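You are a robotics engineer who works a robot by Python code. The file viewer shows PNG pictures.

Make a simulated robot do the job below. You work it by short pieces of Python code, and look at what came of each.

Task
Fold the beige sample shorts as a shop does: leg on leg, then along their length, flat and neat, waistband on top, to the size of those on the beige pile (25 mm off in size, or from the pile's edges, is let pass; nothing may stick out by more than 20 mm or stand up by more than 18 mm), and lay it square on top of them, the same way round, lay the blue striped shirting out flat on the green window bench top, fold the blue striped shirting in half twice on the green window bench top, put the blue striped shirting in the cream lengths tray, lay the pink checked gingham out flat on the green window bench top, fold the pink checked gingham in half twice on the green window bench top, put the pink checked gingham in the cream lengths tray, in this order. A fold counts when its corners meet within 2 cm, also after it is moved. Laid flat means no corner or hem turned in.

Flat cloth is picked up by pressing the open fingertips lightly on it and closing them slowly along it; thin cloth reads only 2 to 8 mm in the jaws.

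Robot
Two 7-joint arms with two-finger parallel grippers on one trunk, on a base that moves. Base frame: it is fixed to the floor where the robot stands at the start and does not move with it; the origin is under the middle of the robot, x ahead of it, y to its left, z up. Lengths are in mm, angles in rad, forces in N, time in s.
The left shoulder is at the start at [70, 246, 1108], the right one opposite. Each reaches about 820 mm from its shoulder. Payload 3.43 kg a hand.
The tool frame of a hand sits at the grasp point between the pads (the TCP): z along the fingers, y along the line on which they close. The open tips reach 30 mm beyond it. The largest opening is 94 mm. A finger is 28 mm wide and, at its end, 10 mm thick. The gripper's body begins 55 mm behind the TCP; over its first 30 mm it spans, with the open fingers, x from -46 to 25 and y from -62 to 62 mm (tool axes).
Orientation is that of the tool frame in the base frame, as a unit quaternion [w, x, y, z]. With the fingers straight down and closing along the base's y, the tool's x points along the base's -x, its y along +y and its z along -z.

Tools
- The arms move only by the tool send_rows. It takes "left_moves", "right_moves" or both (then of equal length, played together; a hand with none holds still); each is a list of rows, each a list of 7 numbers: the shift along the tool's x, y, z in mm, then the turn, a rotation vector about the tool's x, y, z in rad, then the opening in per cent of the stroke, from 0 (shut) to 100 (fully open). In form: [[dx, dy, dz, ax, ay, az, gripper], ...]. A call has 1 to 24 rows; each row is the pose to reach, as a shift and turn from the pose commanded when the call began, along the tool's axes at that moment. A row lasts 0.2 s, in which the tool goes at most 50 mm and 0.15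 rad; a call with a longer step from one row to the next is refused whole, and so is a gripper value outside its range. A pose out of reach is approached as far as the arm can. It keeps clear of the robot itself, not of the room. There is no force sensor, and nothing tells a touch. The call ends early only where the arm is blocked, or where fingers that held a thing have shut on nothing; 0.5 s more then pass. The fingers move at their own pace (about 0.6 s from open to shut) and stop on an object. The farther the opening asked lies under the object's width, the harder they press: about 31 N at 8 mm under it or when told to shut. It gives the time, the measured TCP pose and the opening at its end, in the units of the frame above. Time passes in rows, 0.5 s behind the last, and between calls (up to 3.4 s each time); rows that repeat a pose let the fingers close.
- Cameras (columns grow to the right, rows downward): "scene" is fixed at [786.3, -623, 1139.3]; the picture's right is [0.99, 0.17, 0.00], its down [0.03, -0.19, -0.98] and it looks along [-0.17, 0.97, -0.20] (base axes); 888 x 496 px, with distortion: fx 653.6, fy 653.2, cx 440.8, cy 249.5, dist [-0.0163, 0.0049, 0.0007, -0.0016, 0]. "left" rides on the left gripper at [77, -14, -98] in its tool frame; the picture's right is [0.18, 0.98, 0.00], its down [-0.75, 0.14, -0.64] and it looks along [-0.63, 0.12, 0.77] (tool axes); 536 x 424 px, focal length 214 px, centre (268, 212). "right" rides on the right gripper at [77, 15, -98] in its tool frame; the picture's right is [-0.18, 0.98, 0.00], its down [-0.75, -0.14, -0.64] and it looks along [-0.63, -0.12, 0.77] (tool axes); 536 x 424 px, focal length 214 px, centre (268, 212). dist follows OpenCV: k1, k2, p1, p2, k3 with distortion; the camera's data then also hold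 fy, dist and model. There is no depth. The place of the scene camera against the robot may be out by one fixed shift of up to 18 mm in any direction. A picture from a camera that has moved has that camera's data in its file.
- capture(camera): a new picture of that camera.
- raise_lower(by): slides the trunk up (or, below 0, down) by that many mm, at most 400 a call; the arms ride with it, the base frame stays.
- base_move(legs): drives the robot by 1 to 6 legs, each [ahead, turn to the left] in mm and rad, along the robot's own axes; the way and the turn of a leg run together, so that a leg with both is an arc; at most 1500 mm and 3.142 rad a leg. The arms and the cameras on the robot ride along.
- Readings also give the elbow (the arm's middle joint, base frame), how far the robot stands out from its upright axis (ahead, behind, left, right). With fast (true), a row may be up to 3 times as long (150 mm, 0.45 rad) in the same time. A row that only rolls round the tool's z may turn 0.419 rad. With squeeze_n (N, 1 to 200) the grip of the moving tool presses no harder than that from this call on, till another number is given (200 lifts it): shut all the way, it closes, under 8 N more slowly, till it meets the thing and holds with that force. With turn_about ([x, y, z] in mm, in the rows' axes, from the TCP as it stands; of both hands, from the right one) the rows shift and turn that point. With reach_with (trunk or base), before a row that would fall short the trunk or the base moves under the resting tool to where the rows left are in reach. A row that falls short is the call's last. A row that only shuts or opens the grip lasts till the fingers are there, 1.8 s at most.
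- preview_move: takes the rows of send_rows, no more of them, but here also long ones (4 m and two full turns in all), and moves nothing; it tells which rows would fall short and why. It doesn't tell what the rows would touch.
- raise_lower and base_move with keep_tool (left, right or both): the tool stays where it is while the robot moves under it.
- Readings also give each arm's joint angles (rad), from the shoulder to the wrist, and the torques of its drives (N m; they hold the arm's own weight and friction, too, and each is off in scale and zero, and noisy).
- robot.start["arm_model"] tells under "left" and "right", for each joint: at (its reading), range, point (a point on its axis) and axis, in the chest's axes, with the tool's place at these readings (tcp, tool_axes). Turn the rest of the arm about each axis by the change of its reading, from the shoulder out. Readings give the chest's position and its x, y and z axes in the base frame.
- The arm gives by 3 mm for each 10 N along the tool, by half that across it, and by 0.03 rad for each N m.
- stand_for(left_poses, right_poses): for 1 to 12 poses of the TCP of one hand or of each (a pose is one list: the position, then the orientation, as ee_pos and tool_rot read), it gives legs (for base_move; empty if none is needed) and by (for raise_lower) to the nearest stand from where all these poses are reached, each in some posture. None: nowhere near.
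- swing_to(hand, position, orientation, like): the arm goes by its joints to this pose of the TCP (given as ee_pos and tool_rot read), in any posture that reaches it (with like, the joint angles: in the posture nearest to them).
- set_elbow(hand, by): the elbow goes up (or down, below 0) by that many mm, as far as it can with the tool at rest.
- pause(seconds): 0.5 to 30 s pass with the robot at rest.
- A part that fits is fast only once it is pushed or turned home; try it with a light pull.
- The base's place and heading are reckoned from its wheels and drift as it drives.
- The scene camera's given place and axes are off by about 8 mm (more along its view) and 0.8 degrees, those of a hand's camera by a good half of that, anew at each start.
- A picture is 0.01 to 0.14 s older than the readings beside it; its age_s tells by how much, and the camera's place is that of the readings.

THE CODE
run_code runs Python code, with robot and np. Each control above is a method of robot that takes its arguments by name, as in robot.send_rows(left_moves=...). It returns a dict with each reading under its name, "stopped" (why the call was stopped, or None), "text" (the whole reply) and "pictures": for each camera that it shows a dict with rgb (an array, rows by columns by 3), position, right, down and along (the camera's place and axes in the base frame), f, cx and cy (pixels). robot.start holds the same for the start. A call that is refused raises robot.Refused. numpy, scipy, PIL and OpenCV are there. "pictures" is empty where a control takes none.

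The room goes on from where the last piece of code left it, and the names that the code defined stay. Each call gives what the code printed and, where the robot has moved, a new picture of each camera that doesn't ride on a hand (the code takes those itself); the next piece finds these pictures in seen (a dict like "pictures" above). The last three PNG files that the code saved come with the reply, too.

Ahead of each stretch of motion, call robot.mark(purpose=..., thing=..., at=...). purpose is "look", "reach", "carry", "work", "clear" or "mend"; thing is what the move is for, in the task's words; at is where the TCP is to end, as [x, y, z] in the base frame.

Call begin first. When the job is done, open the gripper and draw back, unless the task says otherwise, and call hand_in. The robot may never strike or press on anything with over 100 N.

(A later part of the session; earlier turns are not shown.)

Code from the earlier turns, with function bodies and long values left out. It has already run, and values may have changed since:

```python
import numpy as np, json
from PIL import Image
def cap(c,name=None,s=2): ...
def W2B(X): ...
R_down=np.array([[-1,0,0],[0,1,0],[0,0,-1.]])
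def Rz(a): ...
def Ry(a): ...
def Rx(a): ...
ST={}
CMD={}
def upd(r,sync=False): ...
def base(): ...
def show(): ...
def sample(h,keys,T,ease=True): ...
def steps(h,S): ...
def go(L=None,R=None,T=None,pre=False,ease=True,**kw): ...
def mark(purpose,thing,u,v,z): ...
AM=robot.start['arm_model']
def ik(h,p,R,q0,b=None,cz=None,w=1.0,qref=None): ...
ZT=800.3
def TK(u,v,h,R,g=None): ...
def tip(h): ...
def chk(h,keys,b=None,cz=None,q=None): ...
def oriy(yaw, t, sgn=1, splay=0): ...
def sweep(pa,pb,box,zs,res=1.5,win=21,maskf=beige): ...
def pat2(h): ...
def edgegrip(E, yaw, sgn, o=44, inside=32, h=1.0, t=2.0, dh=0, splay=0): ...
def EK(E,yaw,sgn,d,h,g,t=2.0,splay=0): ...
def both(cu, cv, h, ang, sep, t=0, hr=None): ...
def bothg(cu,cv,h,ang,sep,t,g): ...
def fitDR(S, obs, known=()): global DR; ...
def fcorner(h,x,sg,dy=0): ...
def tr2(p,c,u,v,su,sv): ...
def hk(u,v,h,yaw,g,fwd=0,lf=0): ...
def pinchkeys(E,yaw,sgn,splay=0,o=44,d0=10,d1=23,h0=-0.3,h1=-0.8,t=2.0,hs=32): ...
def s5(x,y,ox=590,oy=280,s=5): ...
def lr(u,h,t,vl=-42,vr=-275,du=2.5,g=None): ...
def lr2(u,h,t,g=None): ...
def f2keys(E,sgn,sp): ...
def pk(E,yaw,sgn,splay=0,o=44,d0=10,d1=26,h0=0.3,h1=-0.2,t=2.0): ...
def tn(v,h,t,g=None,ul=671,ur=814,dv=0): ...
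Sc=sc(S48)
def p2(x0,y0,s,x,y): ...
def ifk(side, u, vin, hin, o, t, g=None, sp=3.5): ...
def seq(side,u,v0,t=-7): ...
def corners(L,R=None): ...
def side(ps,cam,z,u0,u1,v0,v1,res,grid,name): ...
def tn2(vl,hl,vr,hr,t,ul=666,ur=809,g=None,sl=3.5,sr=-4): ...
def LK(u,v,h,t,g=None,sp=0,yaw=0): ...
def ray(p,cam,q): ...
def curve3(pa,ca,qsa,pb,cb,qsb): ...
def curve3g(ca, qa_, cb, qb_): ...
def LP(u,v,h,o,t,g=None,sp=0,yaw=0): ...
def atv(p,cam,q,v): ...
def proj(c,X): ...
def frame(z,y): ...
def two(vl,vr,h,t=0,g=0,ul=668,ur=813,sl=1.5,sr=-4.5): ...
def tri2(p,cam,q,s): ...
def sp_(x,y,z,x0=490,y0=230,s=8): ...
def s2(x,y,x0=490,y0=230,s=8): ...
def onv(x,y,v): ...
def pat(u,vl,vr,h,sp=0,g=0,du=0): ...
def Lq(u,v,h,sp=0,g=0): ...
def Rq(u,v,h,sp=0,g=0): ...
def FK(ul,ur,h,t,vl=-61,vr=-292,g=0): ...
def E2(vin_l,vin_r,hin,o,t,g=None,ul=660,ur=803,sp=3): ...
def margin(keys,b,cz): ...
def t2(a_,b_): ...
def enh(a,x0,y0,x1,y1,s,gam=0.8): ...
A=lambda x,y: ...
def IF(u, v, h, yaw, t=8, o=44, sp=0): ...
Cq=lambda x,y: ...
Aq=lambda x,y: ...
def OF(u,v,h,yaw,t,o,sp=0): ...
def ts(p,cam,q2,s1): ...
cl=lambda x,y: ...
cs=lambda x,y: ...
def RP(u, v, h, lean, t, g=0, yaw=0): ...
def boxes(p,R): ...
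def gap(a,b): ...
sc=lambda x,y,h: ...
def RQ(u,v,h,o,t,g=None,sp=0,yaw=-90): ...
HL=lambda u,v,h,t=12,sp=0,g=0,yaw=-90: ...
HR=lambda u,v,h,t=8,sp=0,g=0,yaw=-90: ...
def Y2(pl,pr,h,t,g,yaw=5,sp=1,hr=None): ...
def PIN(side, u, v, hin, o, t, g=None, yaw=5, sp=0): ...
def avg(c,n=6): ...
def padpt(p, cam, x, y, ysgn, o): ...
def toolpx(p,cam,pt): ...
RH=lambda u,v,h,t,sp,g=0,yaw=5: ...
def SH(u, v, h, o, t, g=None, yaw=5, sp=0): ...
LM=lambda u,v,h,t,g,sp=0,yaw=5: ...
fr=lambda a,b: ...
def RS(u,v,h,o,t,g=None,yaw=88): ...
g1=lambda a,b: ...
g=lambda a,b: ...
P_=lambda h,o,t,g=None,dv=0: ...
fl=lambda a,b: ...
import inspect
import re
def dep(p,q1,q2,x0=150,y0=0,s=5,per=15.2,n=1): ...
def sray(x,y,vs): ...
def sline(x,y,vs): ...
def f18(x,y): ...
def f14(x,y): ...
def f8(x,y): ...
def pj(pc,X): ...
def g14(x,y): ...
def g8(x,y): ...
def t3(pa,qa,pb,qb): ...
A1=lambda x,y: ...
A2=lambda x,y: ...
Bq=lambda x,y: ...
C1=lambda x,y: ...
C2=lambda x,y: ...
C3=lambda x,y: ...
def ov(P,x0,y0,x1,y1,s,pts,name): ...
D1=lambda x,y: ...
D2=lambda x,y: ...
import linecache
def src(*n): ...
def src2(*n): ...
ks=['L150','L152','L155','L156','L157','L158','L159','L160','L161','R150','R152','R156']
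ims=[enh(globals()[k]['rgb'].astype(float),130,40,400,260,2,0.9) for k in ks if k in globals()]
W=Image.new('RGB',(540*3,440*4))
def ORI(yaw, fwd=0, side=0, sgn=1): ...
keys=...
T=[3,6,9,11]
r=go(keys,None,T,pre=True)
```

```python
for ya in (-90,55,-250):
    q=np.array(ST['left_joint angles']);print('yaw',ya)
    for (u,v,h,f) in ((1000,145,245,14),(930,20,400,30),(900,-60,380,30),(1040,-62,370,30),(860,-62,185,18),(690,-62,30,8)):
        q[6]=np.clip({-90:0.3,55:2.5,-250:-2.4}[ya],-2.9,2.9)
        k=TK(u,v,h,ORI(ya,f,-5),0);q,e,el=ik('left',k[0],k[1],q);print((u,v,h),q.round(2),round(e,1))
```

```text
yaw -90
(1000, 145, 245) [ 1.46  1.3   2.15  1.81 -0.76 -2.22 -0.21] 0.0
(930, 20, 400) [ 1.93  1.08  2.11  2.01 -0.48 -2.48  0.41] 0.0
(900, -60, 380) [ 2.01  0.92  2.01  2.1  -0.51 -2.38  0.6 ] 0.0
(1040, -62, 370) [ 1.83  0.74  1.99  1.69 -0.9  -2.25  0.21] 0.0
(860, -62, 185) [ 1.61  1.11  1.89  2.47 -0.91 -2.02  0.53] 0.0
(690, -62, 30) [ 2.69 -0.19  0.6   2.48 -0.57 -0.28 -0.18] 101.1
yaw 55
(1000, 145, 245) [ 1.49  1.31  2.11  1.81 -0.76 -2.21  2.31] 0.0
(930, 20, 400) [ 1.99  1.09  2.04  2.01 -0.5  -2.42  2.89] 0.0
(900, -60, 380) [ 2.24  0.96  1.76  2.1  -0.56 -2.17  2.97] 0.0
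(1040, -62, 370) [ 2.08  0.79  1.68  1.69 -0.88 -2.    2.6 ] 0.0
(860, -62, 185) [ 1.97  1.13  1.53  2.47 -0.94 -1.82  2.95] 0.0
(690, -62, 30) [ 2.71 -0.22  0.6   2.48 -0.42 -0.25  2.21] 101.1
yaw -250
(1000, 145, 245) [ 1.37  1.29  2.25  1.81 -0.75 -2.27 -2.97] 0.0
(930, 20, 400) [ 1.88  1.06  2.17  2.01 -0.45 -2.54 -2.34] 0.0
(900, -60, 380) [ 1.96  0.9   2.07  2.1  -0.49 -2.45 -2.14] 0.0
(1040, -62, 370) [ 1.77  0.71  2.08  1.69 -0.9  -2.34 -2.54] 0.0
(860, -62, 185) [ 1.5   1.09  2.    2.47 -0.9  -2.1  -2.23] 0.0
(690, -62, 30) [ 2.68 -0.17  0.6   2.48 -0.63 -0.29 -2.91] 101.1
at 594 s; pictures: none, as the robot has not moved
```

```python
keys=[TK(1026,196,115,ORI(-98,2,-8),0),TK(1005,145,250,ORI(-135,14,-3),0),TK(965,55,365,ORI(-195,25,-3),0),TK(935,-65,395,ORI(-258,28,-5),0)]
T=[3,6,9,10]
chk('left',keys);st=steps('left',sample('left',keys,T));print(st)
r=go(keys,None,T,pre=True)
if 'short' not in r['text'] and st[1]<0.15:
    mark('mend','pink checked gingham',920,-65,ZT+420)
    r=go(keys,None,T)
    s,S201=avg('scene',4);enh(s,0,0,888,496,2,0.8).save('a.png')
    a,L201=avg('left',4);enh(a,0,0,536,424,2,0.8).save('b.png')
```

```text
left [1025.  200.  945.] q [ 1.31  1.26  1.97  1.53 -0.86 -2.02 -0.71] err 0.0 elbow [ 695.  304. 1085.]
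left [ 998.  147. 1079.] q [ 1.51  1.27  2.1   1.79 -0.76 -2.27 -0.96] err 0.0 elbow [ 692.  306. 1112.]
left [ 952.   57. 1192.] q [ 1.72  1.08  2.21  1.92 -0.5  -2.58 -1.48] err 0.0 elbow [ 732.  278. 1144.]
left [ 921.  -62. 1222.] q [ 1.78  0.74  2.25  1.93 -0.32 -2.83 -2.04] err 0.0 elbow [ 796.  205. 1169.]
(np.float64(31.40137361613227), 0.13222840163096655)
rows 28 {'left': [31.401, 0.132]}
every row is in reach
rows 28 {'left': [31.401, 0.132]}
t 600.6 stopped None base [ 470.4 -193.1   -4.7] chest z 1103.9
left [ 920.4  -61.9 1222.1] err [-0.6  0.5  0.4] rot err [-0.1  0.2  0.1] open 2.2 q [1.98, 0.83, 2.01, 1.93, -0.52, -2.44, -2.37] elbow [ 766.  225. 1201.]
right [ 897.4 -513.6  972.7] err [-0.3 -0.1  0.2] rot err [0. 0. 0.] open 40.0 q [2.44, 0.92, 0.66, 1.87, -0.48, -1.73, -0.29] elbow [ 641. -675. 1234.]
at 603 s; pictures: scene, a.png, b.png
```

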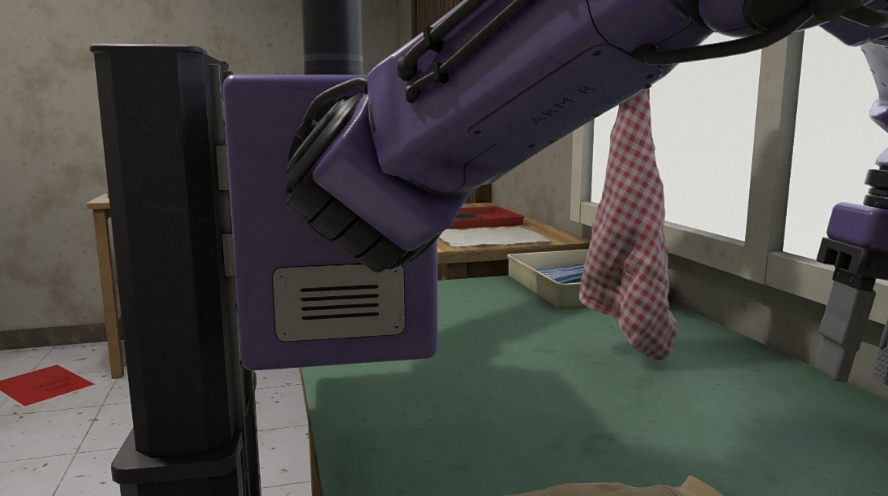

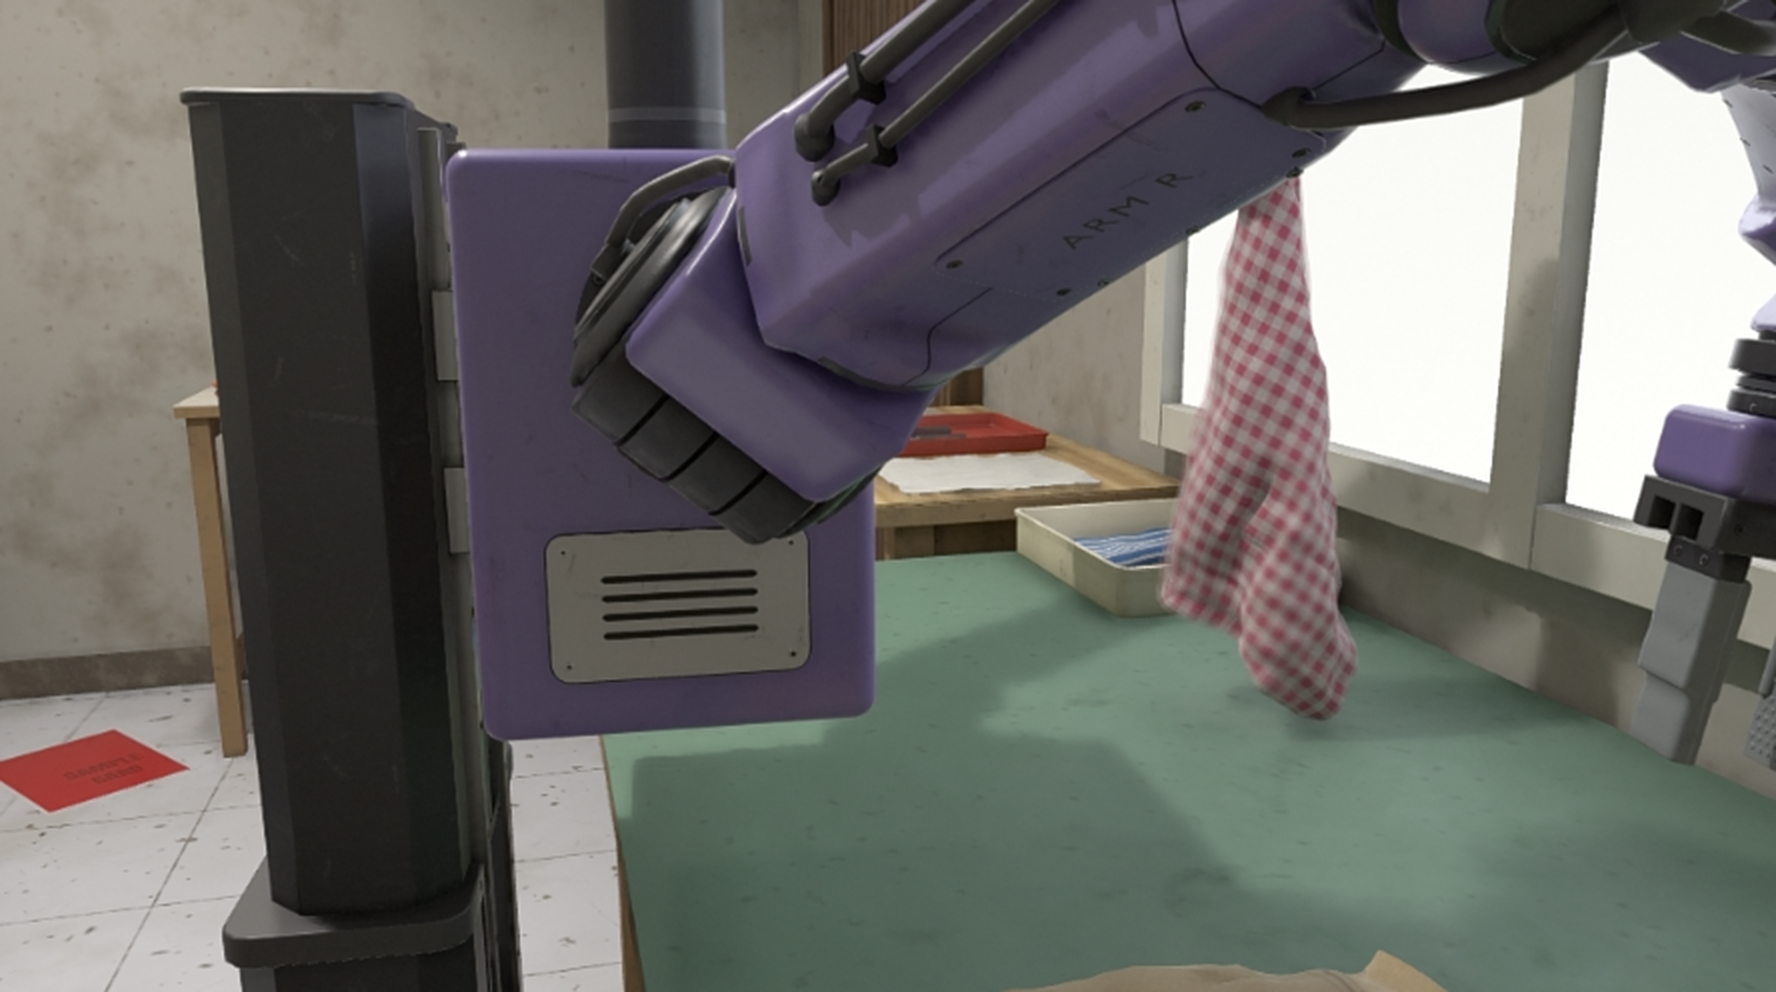

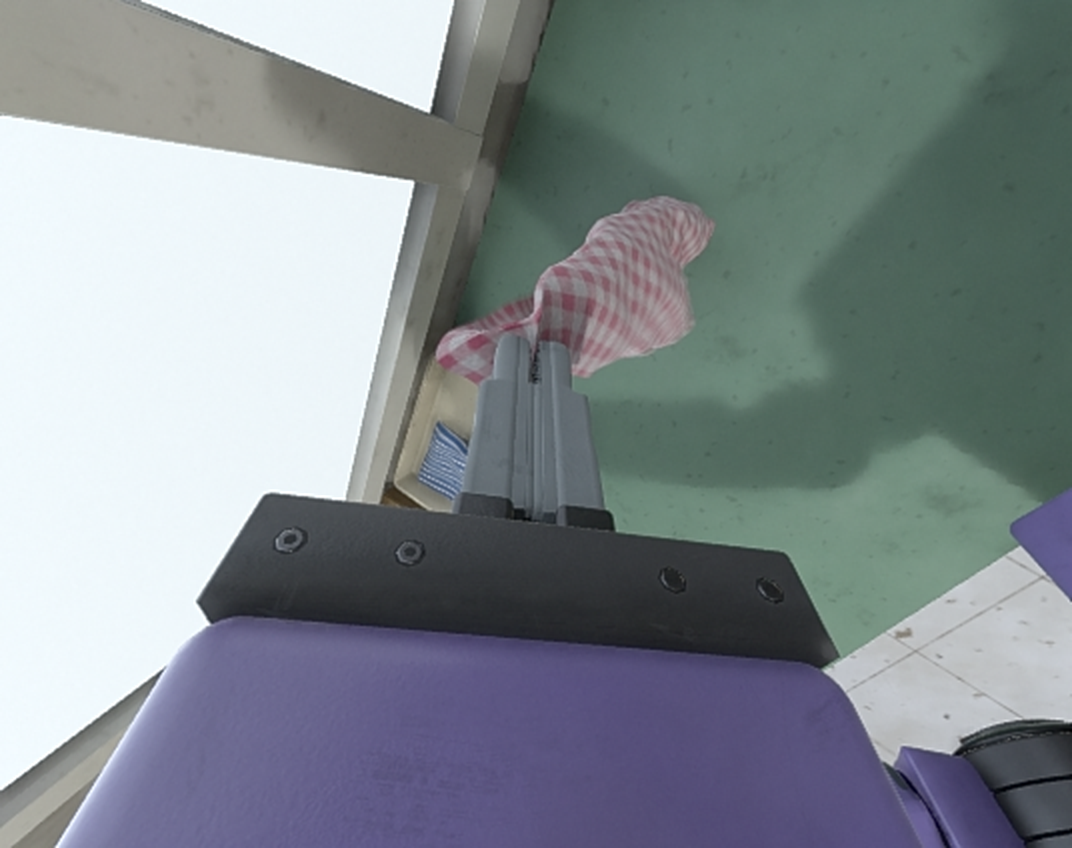

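```python
import linecache
aS,pS=avg('scene',4);enh(aS,380,0,888,496,2).save('a.png')
aL,pL=avg('left',4);enh(aL,0,0,536,424,2).save('b.png')
aR,pR=avg('right',4);enh(aR,0,0,536,424,2).save('c.png')
print(tip('left'),tip('right'),base(),ST['left_joint angles'],ST['right_joint angles'])
print(CMD)
```

```text
[934.4 -64.6 395.4] [ 892.3 -512.5  142.9] [ 470.44874428 -193.13836751   -4.74025185] [1.979, 0.827, 2.012, 1.929, -0.52, -2.443, -2.374] [2.445, 0.922, 0.663, 1.866, -0.483, -1.726, -0.291]
{'left': [array([ 920.96944755,  -62.38532772, 1221.68763132]), array([[ 0.14355212, -0.87216022,  0.46768508],
       [-0.97442545, -0.20712052, -0.08715574],
       [ 0.17288095, -0.44321286, -0.87958771]]), 0.0], 'right': [array([ 897.66648649, -513.49175167,  972.5       ]), array([[-0.20084041, -0.96452585, -0.17132722],
       [-0.97962   ,  0.19724589,  0.03793047],
       [-0.00279132,  0.17545354, -0.98448375]]), 42.5531914893617]}
at 603 s; pictures: a.png, b.png, c.png
```

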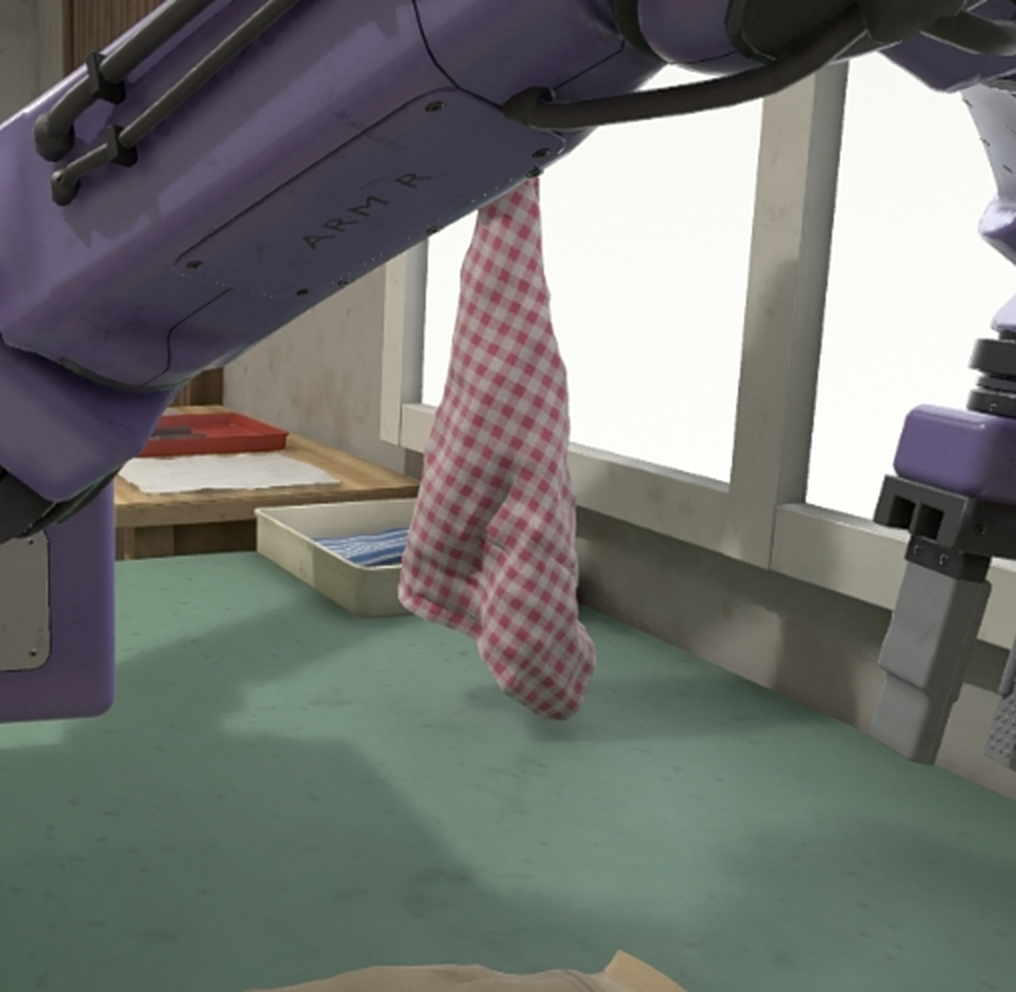

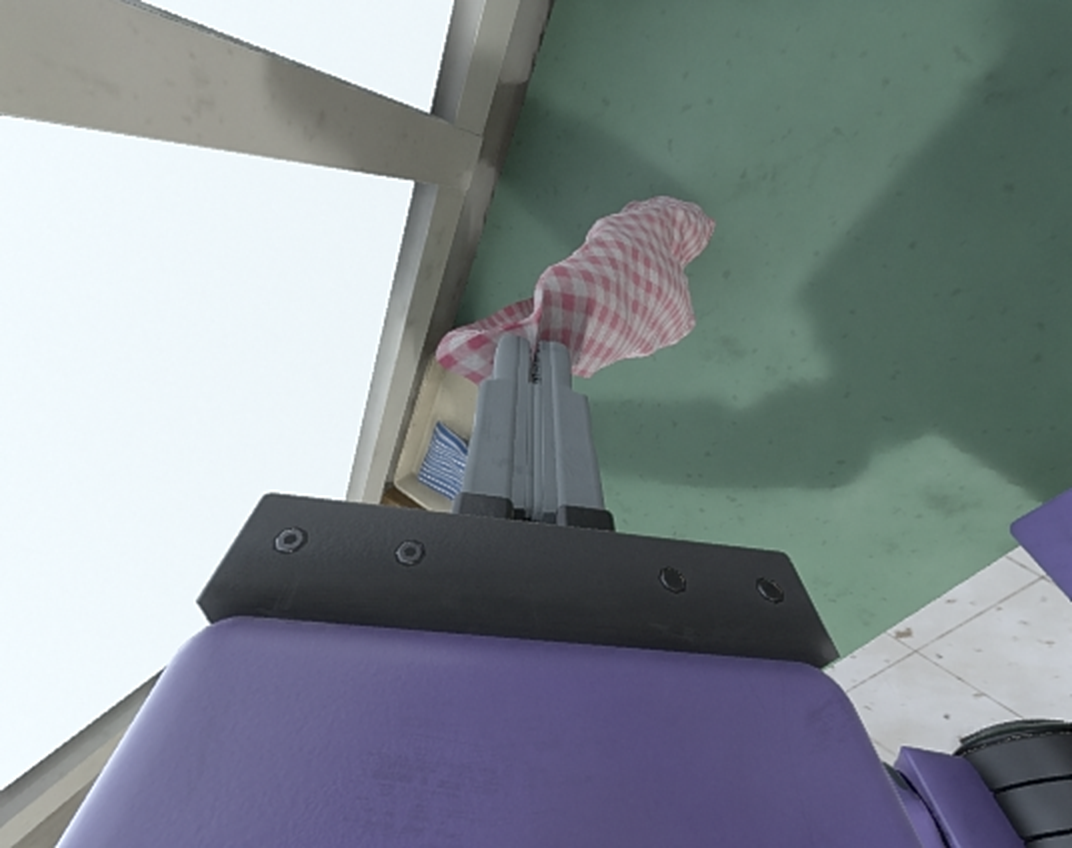

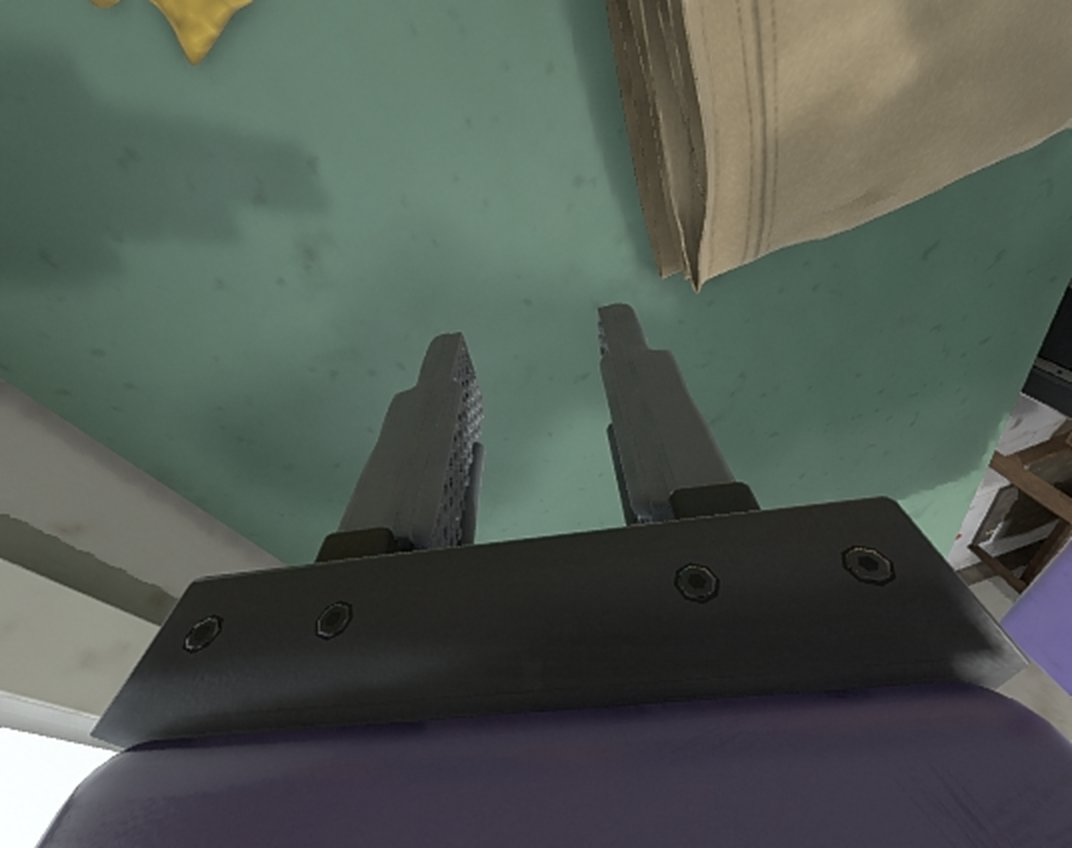

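```python
aS,pS=avg('scene',10);enh(aS,560,80,700,370,4).save('a.png')
aL,pL=avg('left',10);enh(aL,200,85,380,215,6).save('b.png')
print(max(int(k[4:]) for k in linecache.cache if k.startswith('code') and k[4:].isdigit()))
```

```text
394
at 603 s; pictures: a.png, b.png
```

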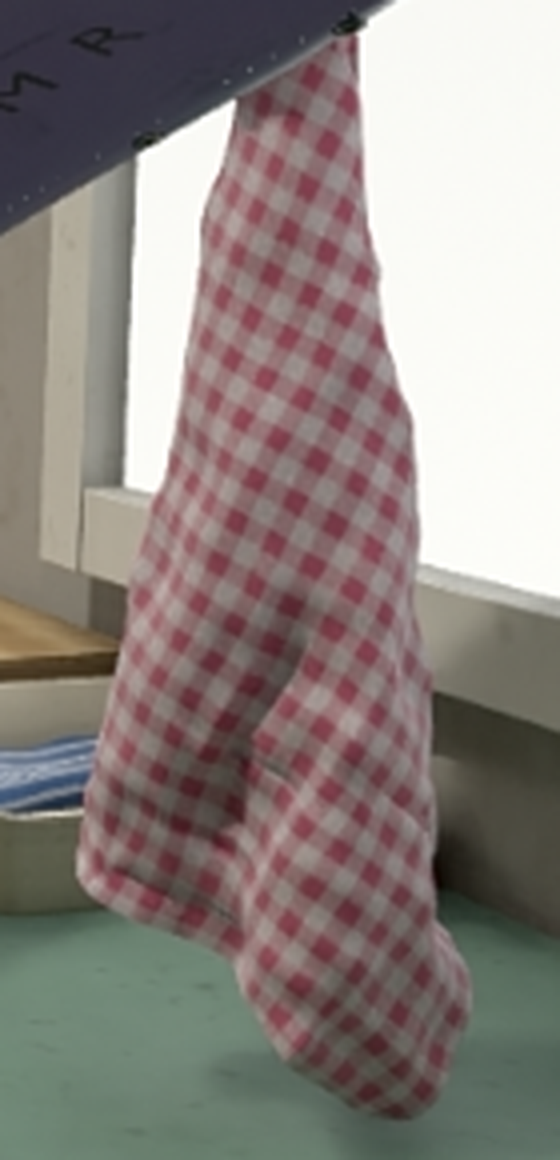

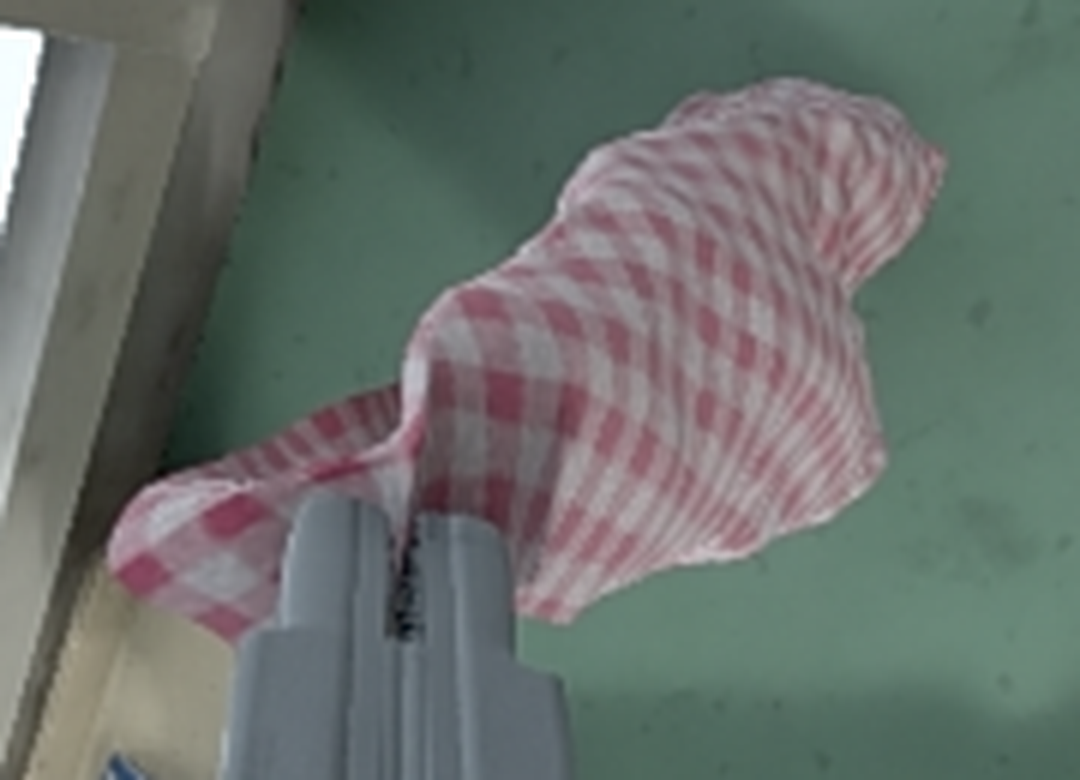

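```python
print('scene cam',W2B(Sc['position']),ZT)
for nm,(x,y) in {'bottom':(400,1118),'leftlow':(80,880),'rightdark':(437,850),'rightbulge':(470,1000),'notch':(240,960)}.items():
    print(nm,sline(560+x/4,80+y/4,[-130,-65,0]))
am=robot.start['arm_model']
for h in('left','right'):
    j=am[h]
    print(h,[x['range'] for x in (j['joints'] if isinstance(j,dict) and 'joints' in j else j if isinstance(j,list) else [])] or j)
print({k:v for k,v in ST.items() if 'stand' in k or 'chest' in k})
```

```text
scene cam [ 452.59193123 -904.86598947 1151.31472663] 800.3
bottom [[970.0, -130.0, 11.0], [1014.0, -65.0, -18.0], [1057.0, 0.0, -46.0]]
leftlow [[842.0, -130.0, 109.0], [875.0, -65.0, 88.0], [907.0, 0.0, 68.0]]
rightdark [[978.0, -130.0, 109.0], [1022.0, -65.0, 89.0], [1066.0, 0.0, 68.0]]
rightbulge [[996.0, -130.0, 52.0], [1041.0, -65.0, 27.0], [1087.0, 0.0, 2.0]]
notch [[904.0, -130.0, 75.0], [941.0, -65.0, 52.0], [979.0, 0.0, 29.0]]
left {'at': [2.82394, -0.31905, -0.83933, 2.00573, 0.88628, -1.41354, -0.57875], 'range': [[-1.15192, 2.96706], [-0.40143, 2.56563], [-2.56563, 2.56563], [0.03491, 2.51327], [-2.86234, 2.86234], [-2.86234, 2.86234], [-3.00197, 3.00197]], 'point': [[69.8, 177.1, 0.1], [69.8, 246.3, 0.1], [95.5, 219.0, 78.4], [176.6, 176.4, 261.7], [248.7, 259.5, 246.7], [366.2, 435.4, 162.9], [366.2, 435.3, 107.9]], 'axis': [[0.0, -1.0, 0.0], [-0.95, 0.0, 0.3122], [-0.2965, 0.3136, -0.9021], [-0.6415, 0.6343, 0.4313], [-0.5167, -0.773, 0.3682], [0.4732, -0.725, 0.5005], [0.0003, 0.0006, 1.0]], 'slides': [False, False, False, False, False, False, False], 'tcp': [366.2, 435.2, -27.1], 'tool_axes': [[-1.0, 0.0008, 0.0003], [0.0008, 1.0, -0.0006], [-0.0003, -0.0006, -1.0]]}
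right {'at': [2.65342, 0.21433, 1.09485, 1.80834, -0.08011, -1.57045, 1.64235], 'range': [[-1.15192, 2.96706], [-0.40143, 2.56563], [-2.56563, 2.56563], [0.03491, 2.51327], [-2.86234, 2.86234], [-2.86234, 2.86234], [-3.00197, 3.00197]], 'point': [[69.8, -177.1, 0.1], [69.8, -246.3, 0.1], [109.6, -264.8, 75.1], [217.0, -282.1, 248.6], [273.5, -186.5, 246.4], [358.0, 16.9, 189.7], [358.0, 17.0, 134.7]], 'axis': [[0.0, -1.0, 0.0], [0.8833, 0.0, -0.4688], [0.458, -0.2128, 0.8631], [-0.7394, 0.4477, 0.5028], [0.3718, 0.8942, -0.2495], [0.8631, 0.0606, -0.5014], [-0.0015, 0.0017, -1.0]], 'slides': [False, False, False, False, False, False, False], 'tcp': [357.8, 17.2, -0.3], 'tool_axes': [[-1.0, 0.0026, 0.0015], [0.0026, 1.0, 0.0017], [-0.0015, 0.0017, -1.0]]}
{'stands out': [540.0, 270.0, 520.0, 550.0], 'chest position': [507.5, 17.0, 1103.9], 'chest axes': [[0.94, 0.3411, -0.0003], [-0.3411, 0.94, 0.0003], [0.0004, -0.0002, 1.0]]}
at 603 s; pictures: none, as the robot has not moved
```

```python
mark('mend','pink checked gingham',805,-20,ZT+422)
r=robot.base_move(legs=[[-105,0.083]]);upd(r,True);print(r['stopped']);CMD['left'][2]=0.;show()
print(tip('left'),tip('right'))
ks=[TK(850,-60,398,ORI(-175,22,-5),0),TK(880,-100,398,ORI(-95,20,-5),0)]
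chk('left',ks)
r=go(L=ks,T=[12,12],pre=True)
```

```text
None
t 605.0 stopped None base [ 3.642e+02 -1.856e+02 -1.000e-01] chest z 1103.9
left [ 802.7  -20.2 1221.8] err [0. 0. 0.] rot err [0. 0. 0.] open 2.2 q [1.98, 0.83, 2.01, 1.93, -0.52, -2.44, -2.37] elbow [ 626.  253. 1201.]
right [ 818.7 -471.7  973.2] err [0. 0. 0.] rot err [0. 0. 0.] open 40.0 q [2.44, 0.92, 0.66, 1.87, -0.48, -1.73, -0.29] elbow [ 578. -655. 1234.]
[816.9 -21.6 395.1] [ 813.5 -471.1  143.4]
left [ 839.  -57. 1226.] q [ 2.21  0.7   1.68  1.7  -0.54 -2.16 -1.25] err 0.0 elbow [ 627.  223. 1250.]
left [ 870.  -97. 1226.] q [ 2.42  0.51  1.35  1.5  -0.48 -1.9  -0.09] err 0.0 elbow [ 616.  176. 1300.]
rows 24 {'left': [5.044, 0.14]}
every row is in reach
at 605 s; pictures: scene
```

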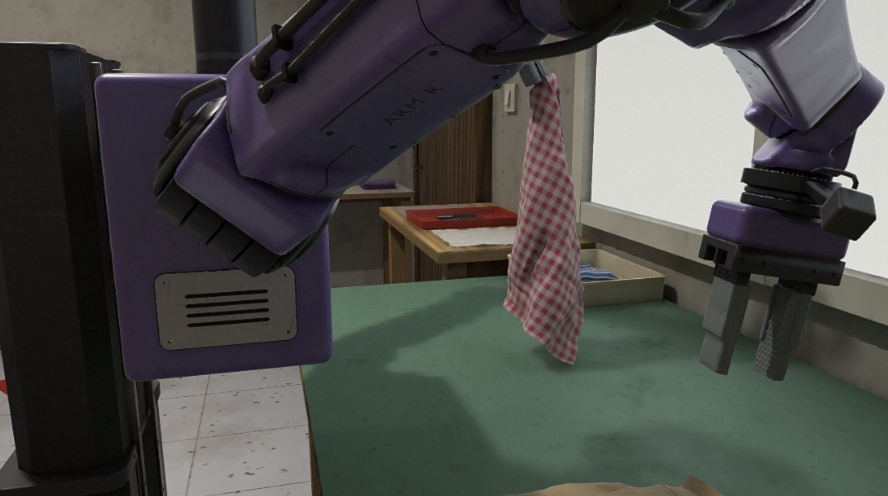

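```python
aS,pS=avg('scene',1);enh(aS,470,50,620,380,3).save('a.png')
mark('mend','pink checked gingham',870,-97,ZT+426)
r=go(L=ks,T=[12,12])
S202=cap('scene','x');enh(S202['rgb'].astype(float),500,50,740,390,3).save('b.png')
L202=cap('left','L202')
```

```text
rows 24 {'left': [5.044, 0.14]}
t 614.0 stopped None base [ 3.642e+02 -1.856e+02 -1.000e-01] chest z 1103.3
left [ 870.4  -97.1 1226.1] err [ 0.6  0.3 -0.3] rot err [-0.  -0.1  0. ] open 2.2 q [2.44, 0.51, 1.32, 1.5, -0.47, -1.87, -0.12] elbow [ 609.  173. 1303.]
right [ 819.2 -471.8  972.9] err [ 0.5 -0.  -0.3] rot err [ 0.   0.2 -0. ] open 40.0 q [2.45, 0.92, 0.66, 1.86, -0.48, -1.73, -0.29] elbow [ 578. -655. 1234.]
at 614 s; pictures: scene, x.png, b.png, L202.png
```

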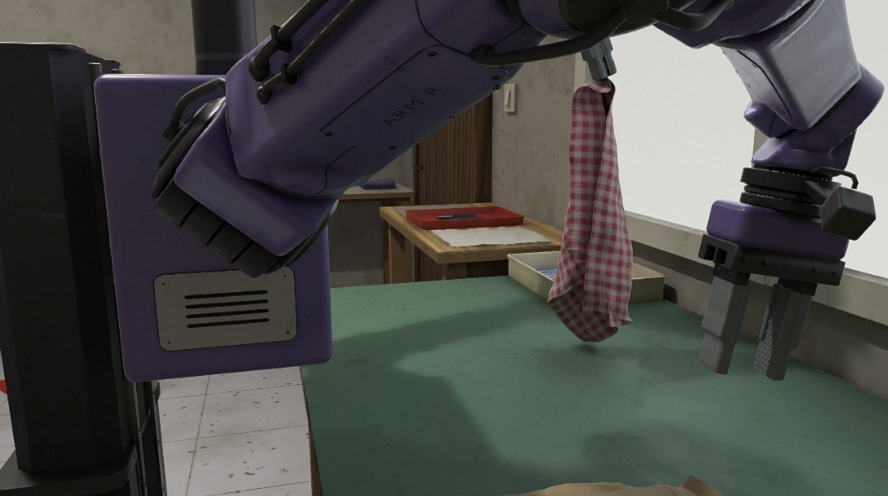

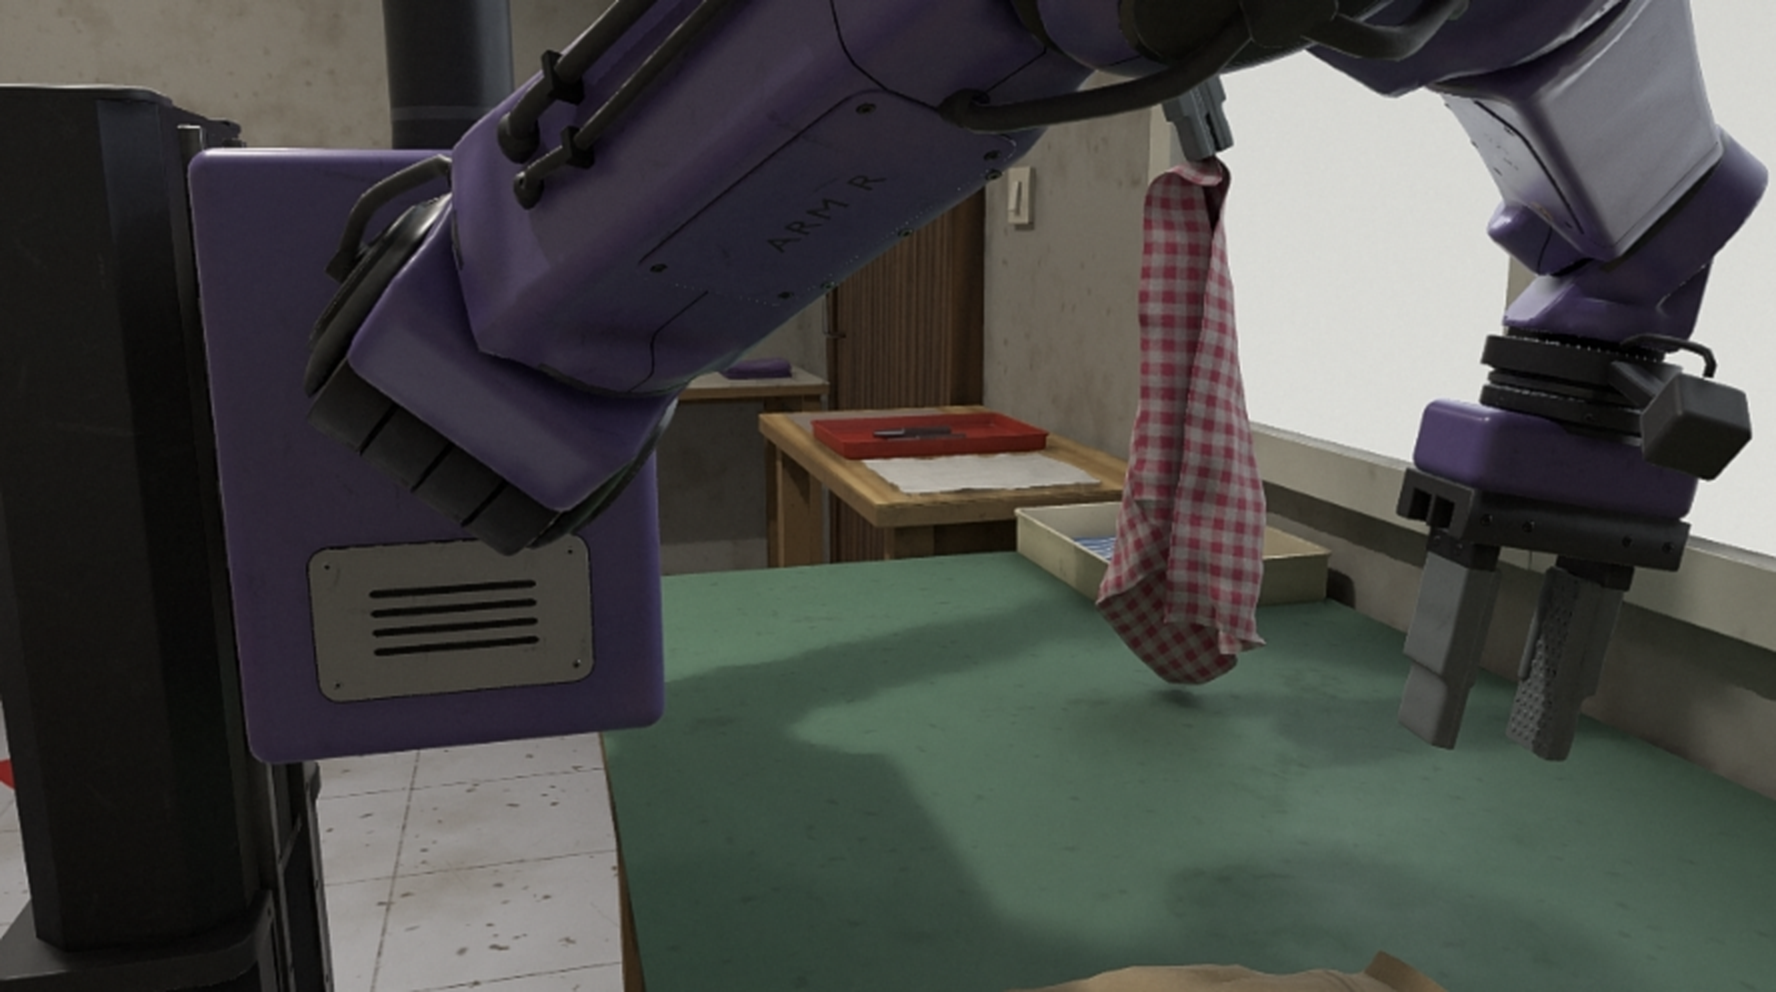

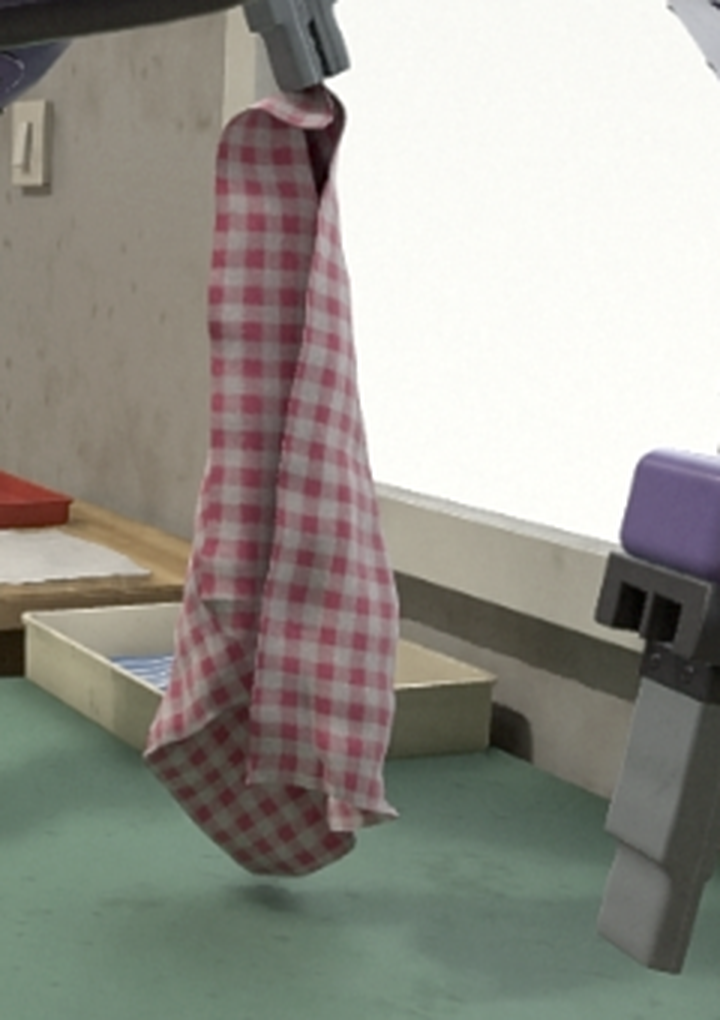

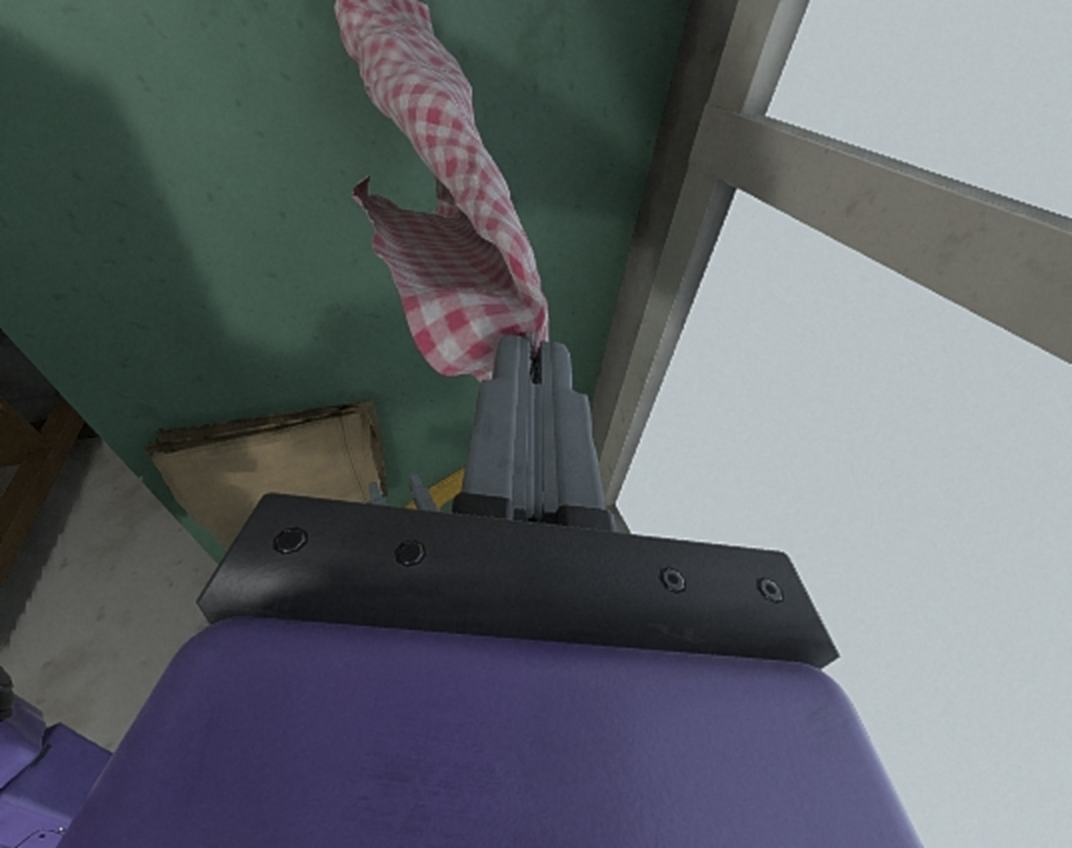

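```python
aS,S203=avg('scene',8);enh(aS,535,210,645,350,7).save('a.png')
aL,L203=avg('left',8);enh(aL,150,40,290,200,6).save('b.png')
print(ts(L202,'left',(367,178),(567.3,250)),ts(L202,'left',(353,192),(567.3,250)))
```

```text
(array([ 838.8, -101.3,  172.4]), [3.7, 3.7]) (array([ 831.1, -110.6,  174.3]), [0.7, 0.7])
at 614 s; pictures: a.png, b.png
```

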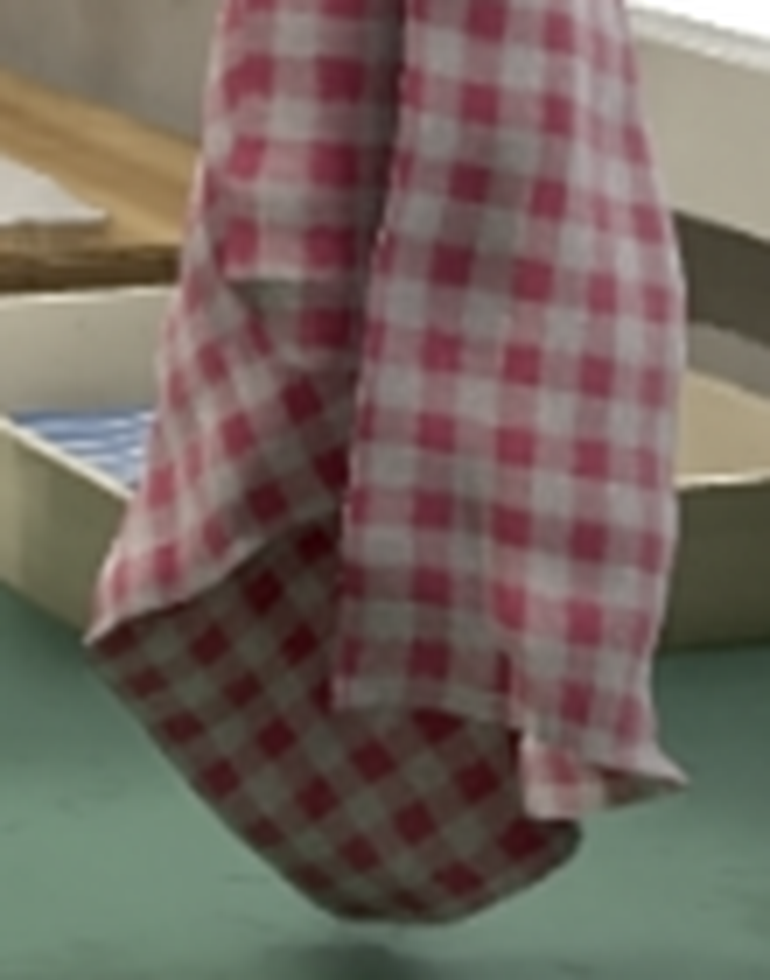

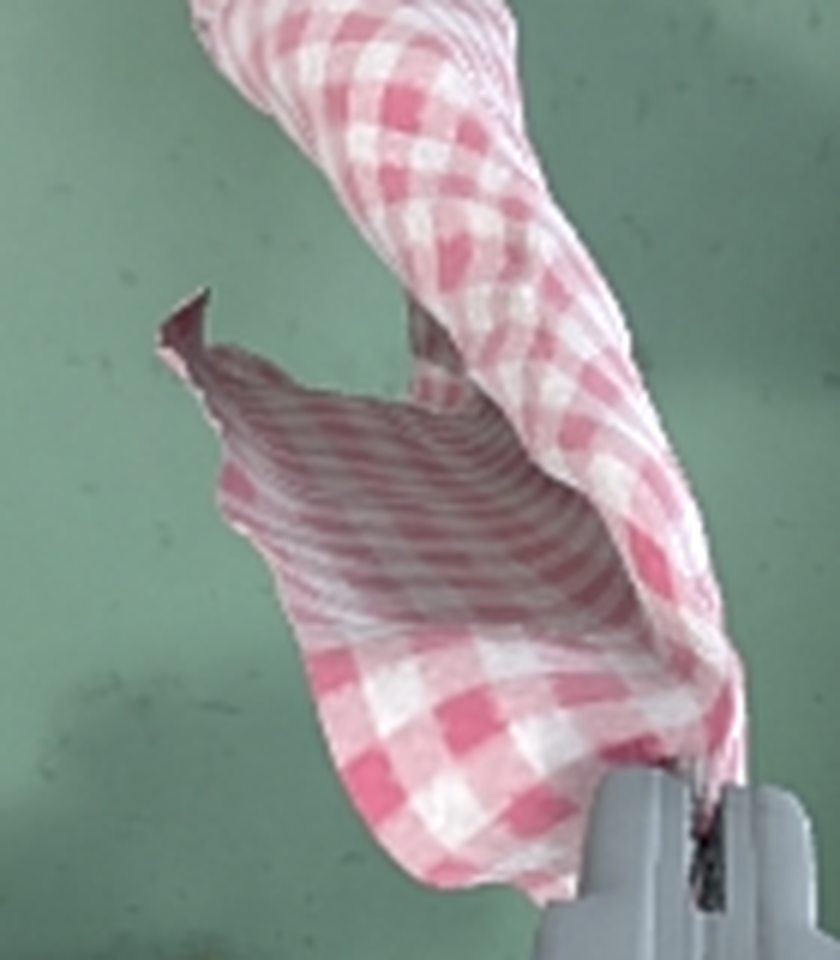

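```python
for yaw in(50,70,85):
    print('yaw',yaw)
    ks=[TK(900,-80,398,ORI(-20,20,-5),0),TK(1052,-62,378,ORI(yaw,30,0),0),TK(975,-62,292,ORI(yaw,25,0),0),TK(860,-62,185,ORI(yaw,20,0),0),TK(755,-62,85,ORI(yaw,20,0),0),TK(695,-62,20,ORI(yaw,25,0),0)]
    chk('left',ks)
print(ORI(85,30,0).round(2),oriy(-90,30,1).round(2),oriy(-90,30,-1).round(2),ORI(90,30,0).round(2))
for nm,q,s in [('NRtip',p2(150,40,6,207,290),(535+228/7,210+280/7)),('NRside',p2(150,40,6,160,345),(535+228/7,210+280/7)),('hemmid',p2(150,40,6,222,500),(570,160)),('hemtop',p2(150,40,6,340,800),(573,100))]:
    print(nm,ts(L203,'left',q,s))
print('FL edge',sline(583,311,[-200,-170,-140]),sline(588,240,[-200,-170,-140]))
```

```text
yaw 50
left [ 890.  -77. 1226.] q [ 2.65  0.43  0.97  1.45 -0.32 -1.67  0.92] err 0.0 elbow [ 579.  158. 1336.]
left [1037.  -62. 1204.] q [ 2.44  0.11  0.69  0.92 -0.33 -1.43  1.77] err 0.0 elbow [ 640.   72. 1309.]
left [ 962.  -62. 1119.] q [ 2.62  0.24  0.62  1.48 -0.45 -1.18  1.9 ] err 0.0 elbow [ 598.  112. 1338.]
left [ 850.  -62. 1013.] q [ 2.78  0.27  0.53  2.03 -0.62 -0.86  2.06] err 0.0 elbow [ 559.  122. 1359.]
left [745. -62. 913.] q [ 2.92 -0.09  0.45  2.44 -0.78 -0.26  2.2 ] err 0.0 elbow [ 523.   20. 1378.]
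left [682. -62. 847.] q [ 2.9  -0.37  0.59  2.48 -1.36 -0.11  2.97] err 44.8 elbow [ 521.  -60. 1354.]
yaw 70
left [ 890.  -77. 1226.] q [ 2.65  0.43  0.97  1.45 -0.32 -1.67  0.92] err 0.0 elbow [ 579.  158. 1336.]
left [1037.  -62. 1204.] q [ 2.46  0.08  0.62  0.92 -0.26 -1.4   2.09] err 0.0 elbow [ 636.   65. 1313.]
left [ 962.  -62. 1119.] q [ 2.65  0.19  0.56  1.48 -0.37 -1.14  2.19] err 0.0 elbow [ 592.   99. 1345.]
left [ 850.  -62. 1013.] q [ 2.82  0.2   0.48  2.03 -0.52 -0.8   2.32] err 0.0 elbow [ 551.  104. 1367.]
left [745. -62. 913.] q [ 2.94 -0.13  0.45  2.44 -0.65 -0.23  2.43] err 0.0 elbow [ 518.   10. 1378.]
left [682. -62. 847.] q [ 2.91 -0.37  0.56  2.48 -1.06 -0.06  2.97] err 47.5 elbow [ 519.  -59. 1355.]
yaw 85
left [ 890.  -77. 1226.] q [ 2.65  0.43  0.97  1.45 -0.32 -1.67  0.92] err 0.0 elbow [ 579.  158. 1336.]
left [1037.  -62. 1204.] q [ 2.47  0.05  0.57  0.92 -0.2  -1.38  2.32] err 0.0 elbow [ 634.   60. 1316.]
left [ 962.  -62. 1119.] q [ 2.67  0.15  0.51  1.48 -0.31 -1.11  2.4 ] err 0.0 elbow [ 588.   90. 1349.]
left [ 850.  -62. 1013.] q [ 2.84  0.15  0.45  2.03 -0.45 -0.76  2.51] err 0.0 elbow [ 545.   90. 1371.]
left [745. -62. 913.] q [ 2.94 -0.13  0.45  2.44 -0.65 -0.23  2.69] err 0.0 elbow [ 518.   10. 1378.]
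left [682. -62. 847.] q [ 2.91 -0.37  0.53  2.48 -0.83 -0.03  2.97] err 48.5 elbow [ 521.  -59. 1355.]
[[-0.08 -0.86  0.5 ]
 [-1.    0.09  0.  ]
 [-0.04 -0.5  -0.87]] [[-0.    0.87  0.5 ]
 [ 1.    0.    0.  ]
 [ 0.    0.5  -0.87]] [[ 0.   -0.87  0.5 ]
 [-1.   -0.    0.  ]
 [-0.   -0.5  -0.87]] [[-0.   -0.87  0.5 ]
 [-1.    0.    0.  ]
 [-0.   -0.5  -0.87]]
NRtip (array([ 840. , -100.4,  172.2]), [4.0, 4.0])
NRside (array([ 830.8, -112.3,  174.7]), [0.8, 0.8])
hemmid (array([837. , -97.1, 293.9]), [0.2, 0.2])
hemtop (array([840.9, -99. , 373.3]), [3.2, 3.2])
FL edge [[811.0, -200.0, 116.0], [827.0, -170.0, 106.0], [842.0, -140.0, 96.0]] [[815.0, -200.0, 205.0], [830.0, -170.0, 199.0], [845.0, -140.0, 192.0]]
at 614 s; pictures: none, as the robot has not moved
```

```python
def AZ(az,p,roll=0): return Rz(az)@Ry(-p)@R_down@Rz(roll)
Lk=[TK(890,-95,398,ORI(-60,18,-5),0),TK(900,-90,398,ORI(-25,15,-3),0)]
Rk=[TK(838,-335,175,AZ(74,42),40),TK(858,-235,192,AZ(70,80),40)]
chk('right',Rk+[TK(895,-125,188,AZ(70,85),40),TK(960,-230,300,AZ(80,45),40),TK(1052,-298,378,ORI(90,30,0),40)])
r=go(L=Lk,R=Rk,T=[6,6],pre=True)
```

```text
right [ 832. -354.  998.] q [ 2.35  1.17  0.82  2.08 -0.62 -0.94 -0.48] err 0.0 elbow [ 542. -690. 1182.]
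right [ 848. -263.  998.] q [ 1.42  1.19  1.51  2.12 -0.22 -0.32 -1.38] err 0.0 elbow [ 567. -690. 1081.]
right [ 885. -153.  991.] q [ 1.28  0.79  1.62  1.91 -0.28 -0.12 -1.48] err 0.0 elbow [ 649. -618. 1042.]
right [ 956. -251. 1122.] q [ 2.09  0.6   1.23  1.35 -0.25 -1.25 -0.49] err 0.0 elbow [ 659. -574. 1221.]
right [1037. -298. 1204.] q [ 2.31  0.17  1.01  0.89 -0.6  -1.57 -0.52] err 0.0 elbow [ 659. -458. 1286.]
rows 12 {'left': [2.399, 0.122], 'right': [23.03, 0.148]}
every row is in reach
at 614 s; pictures: scene
```

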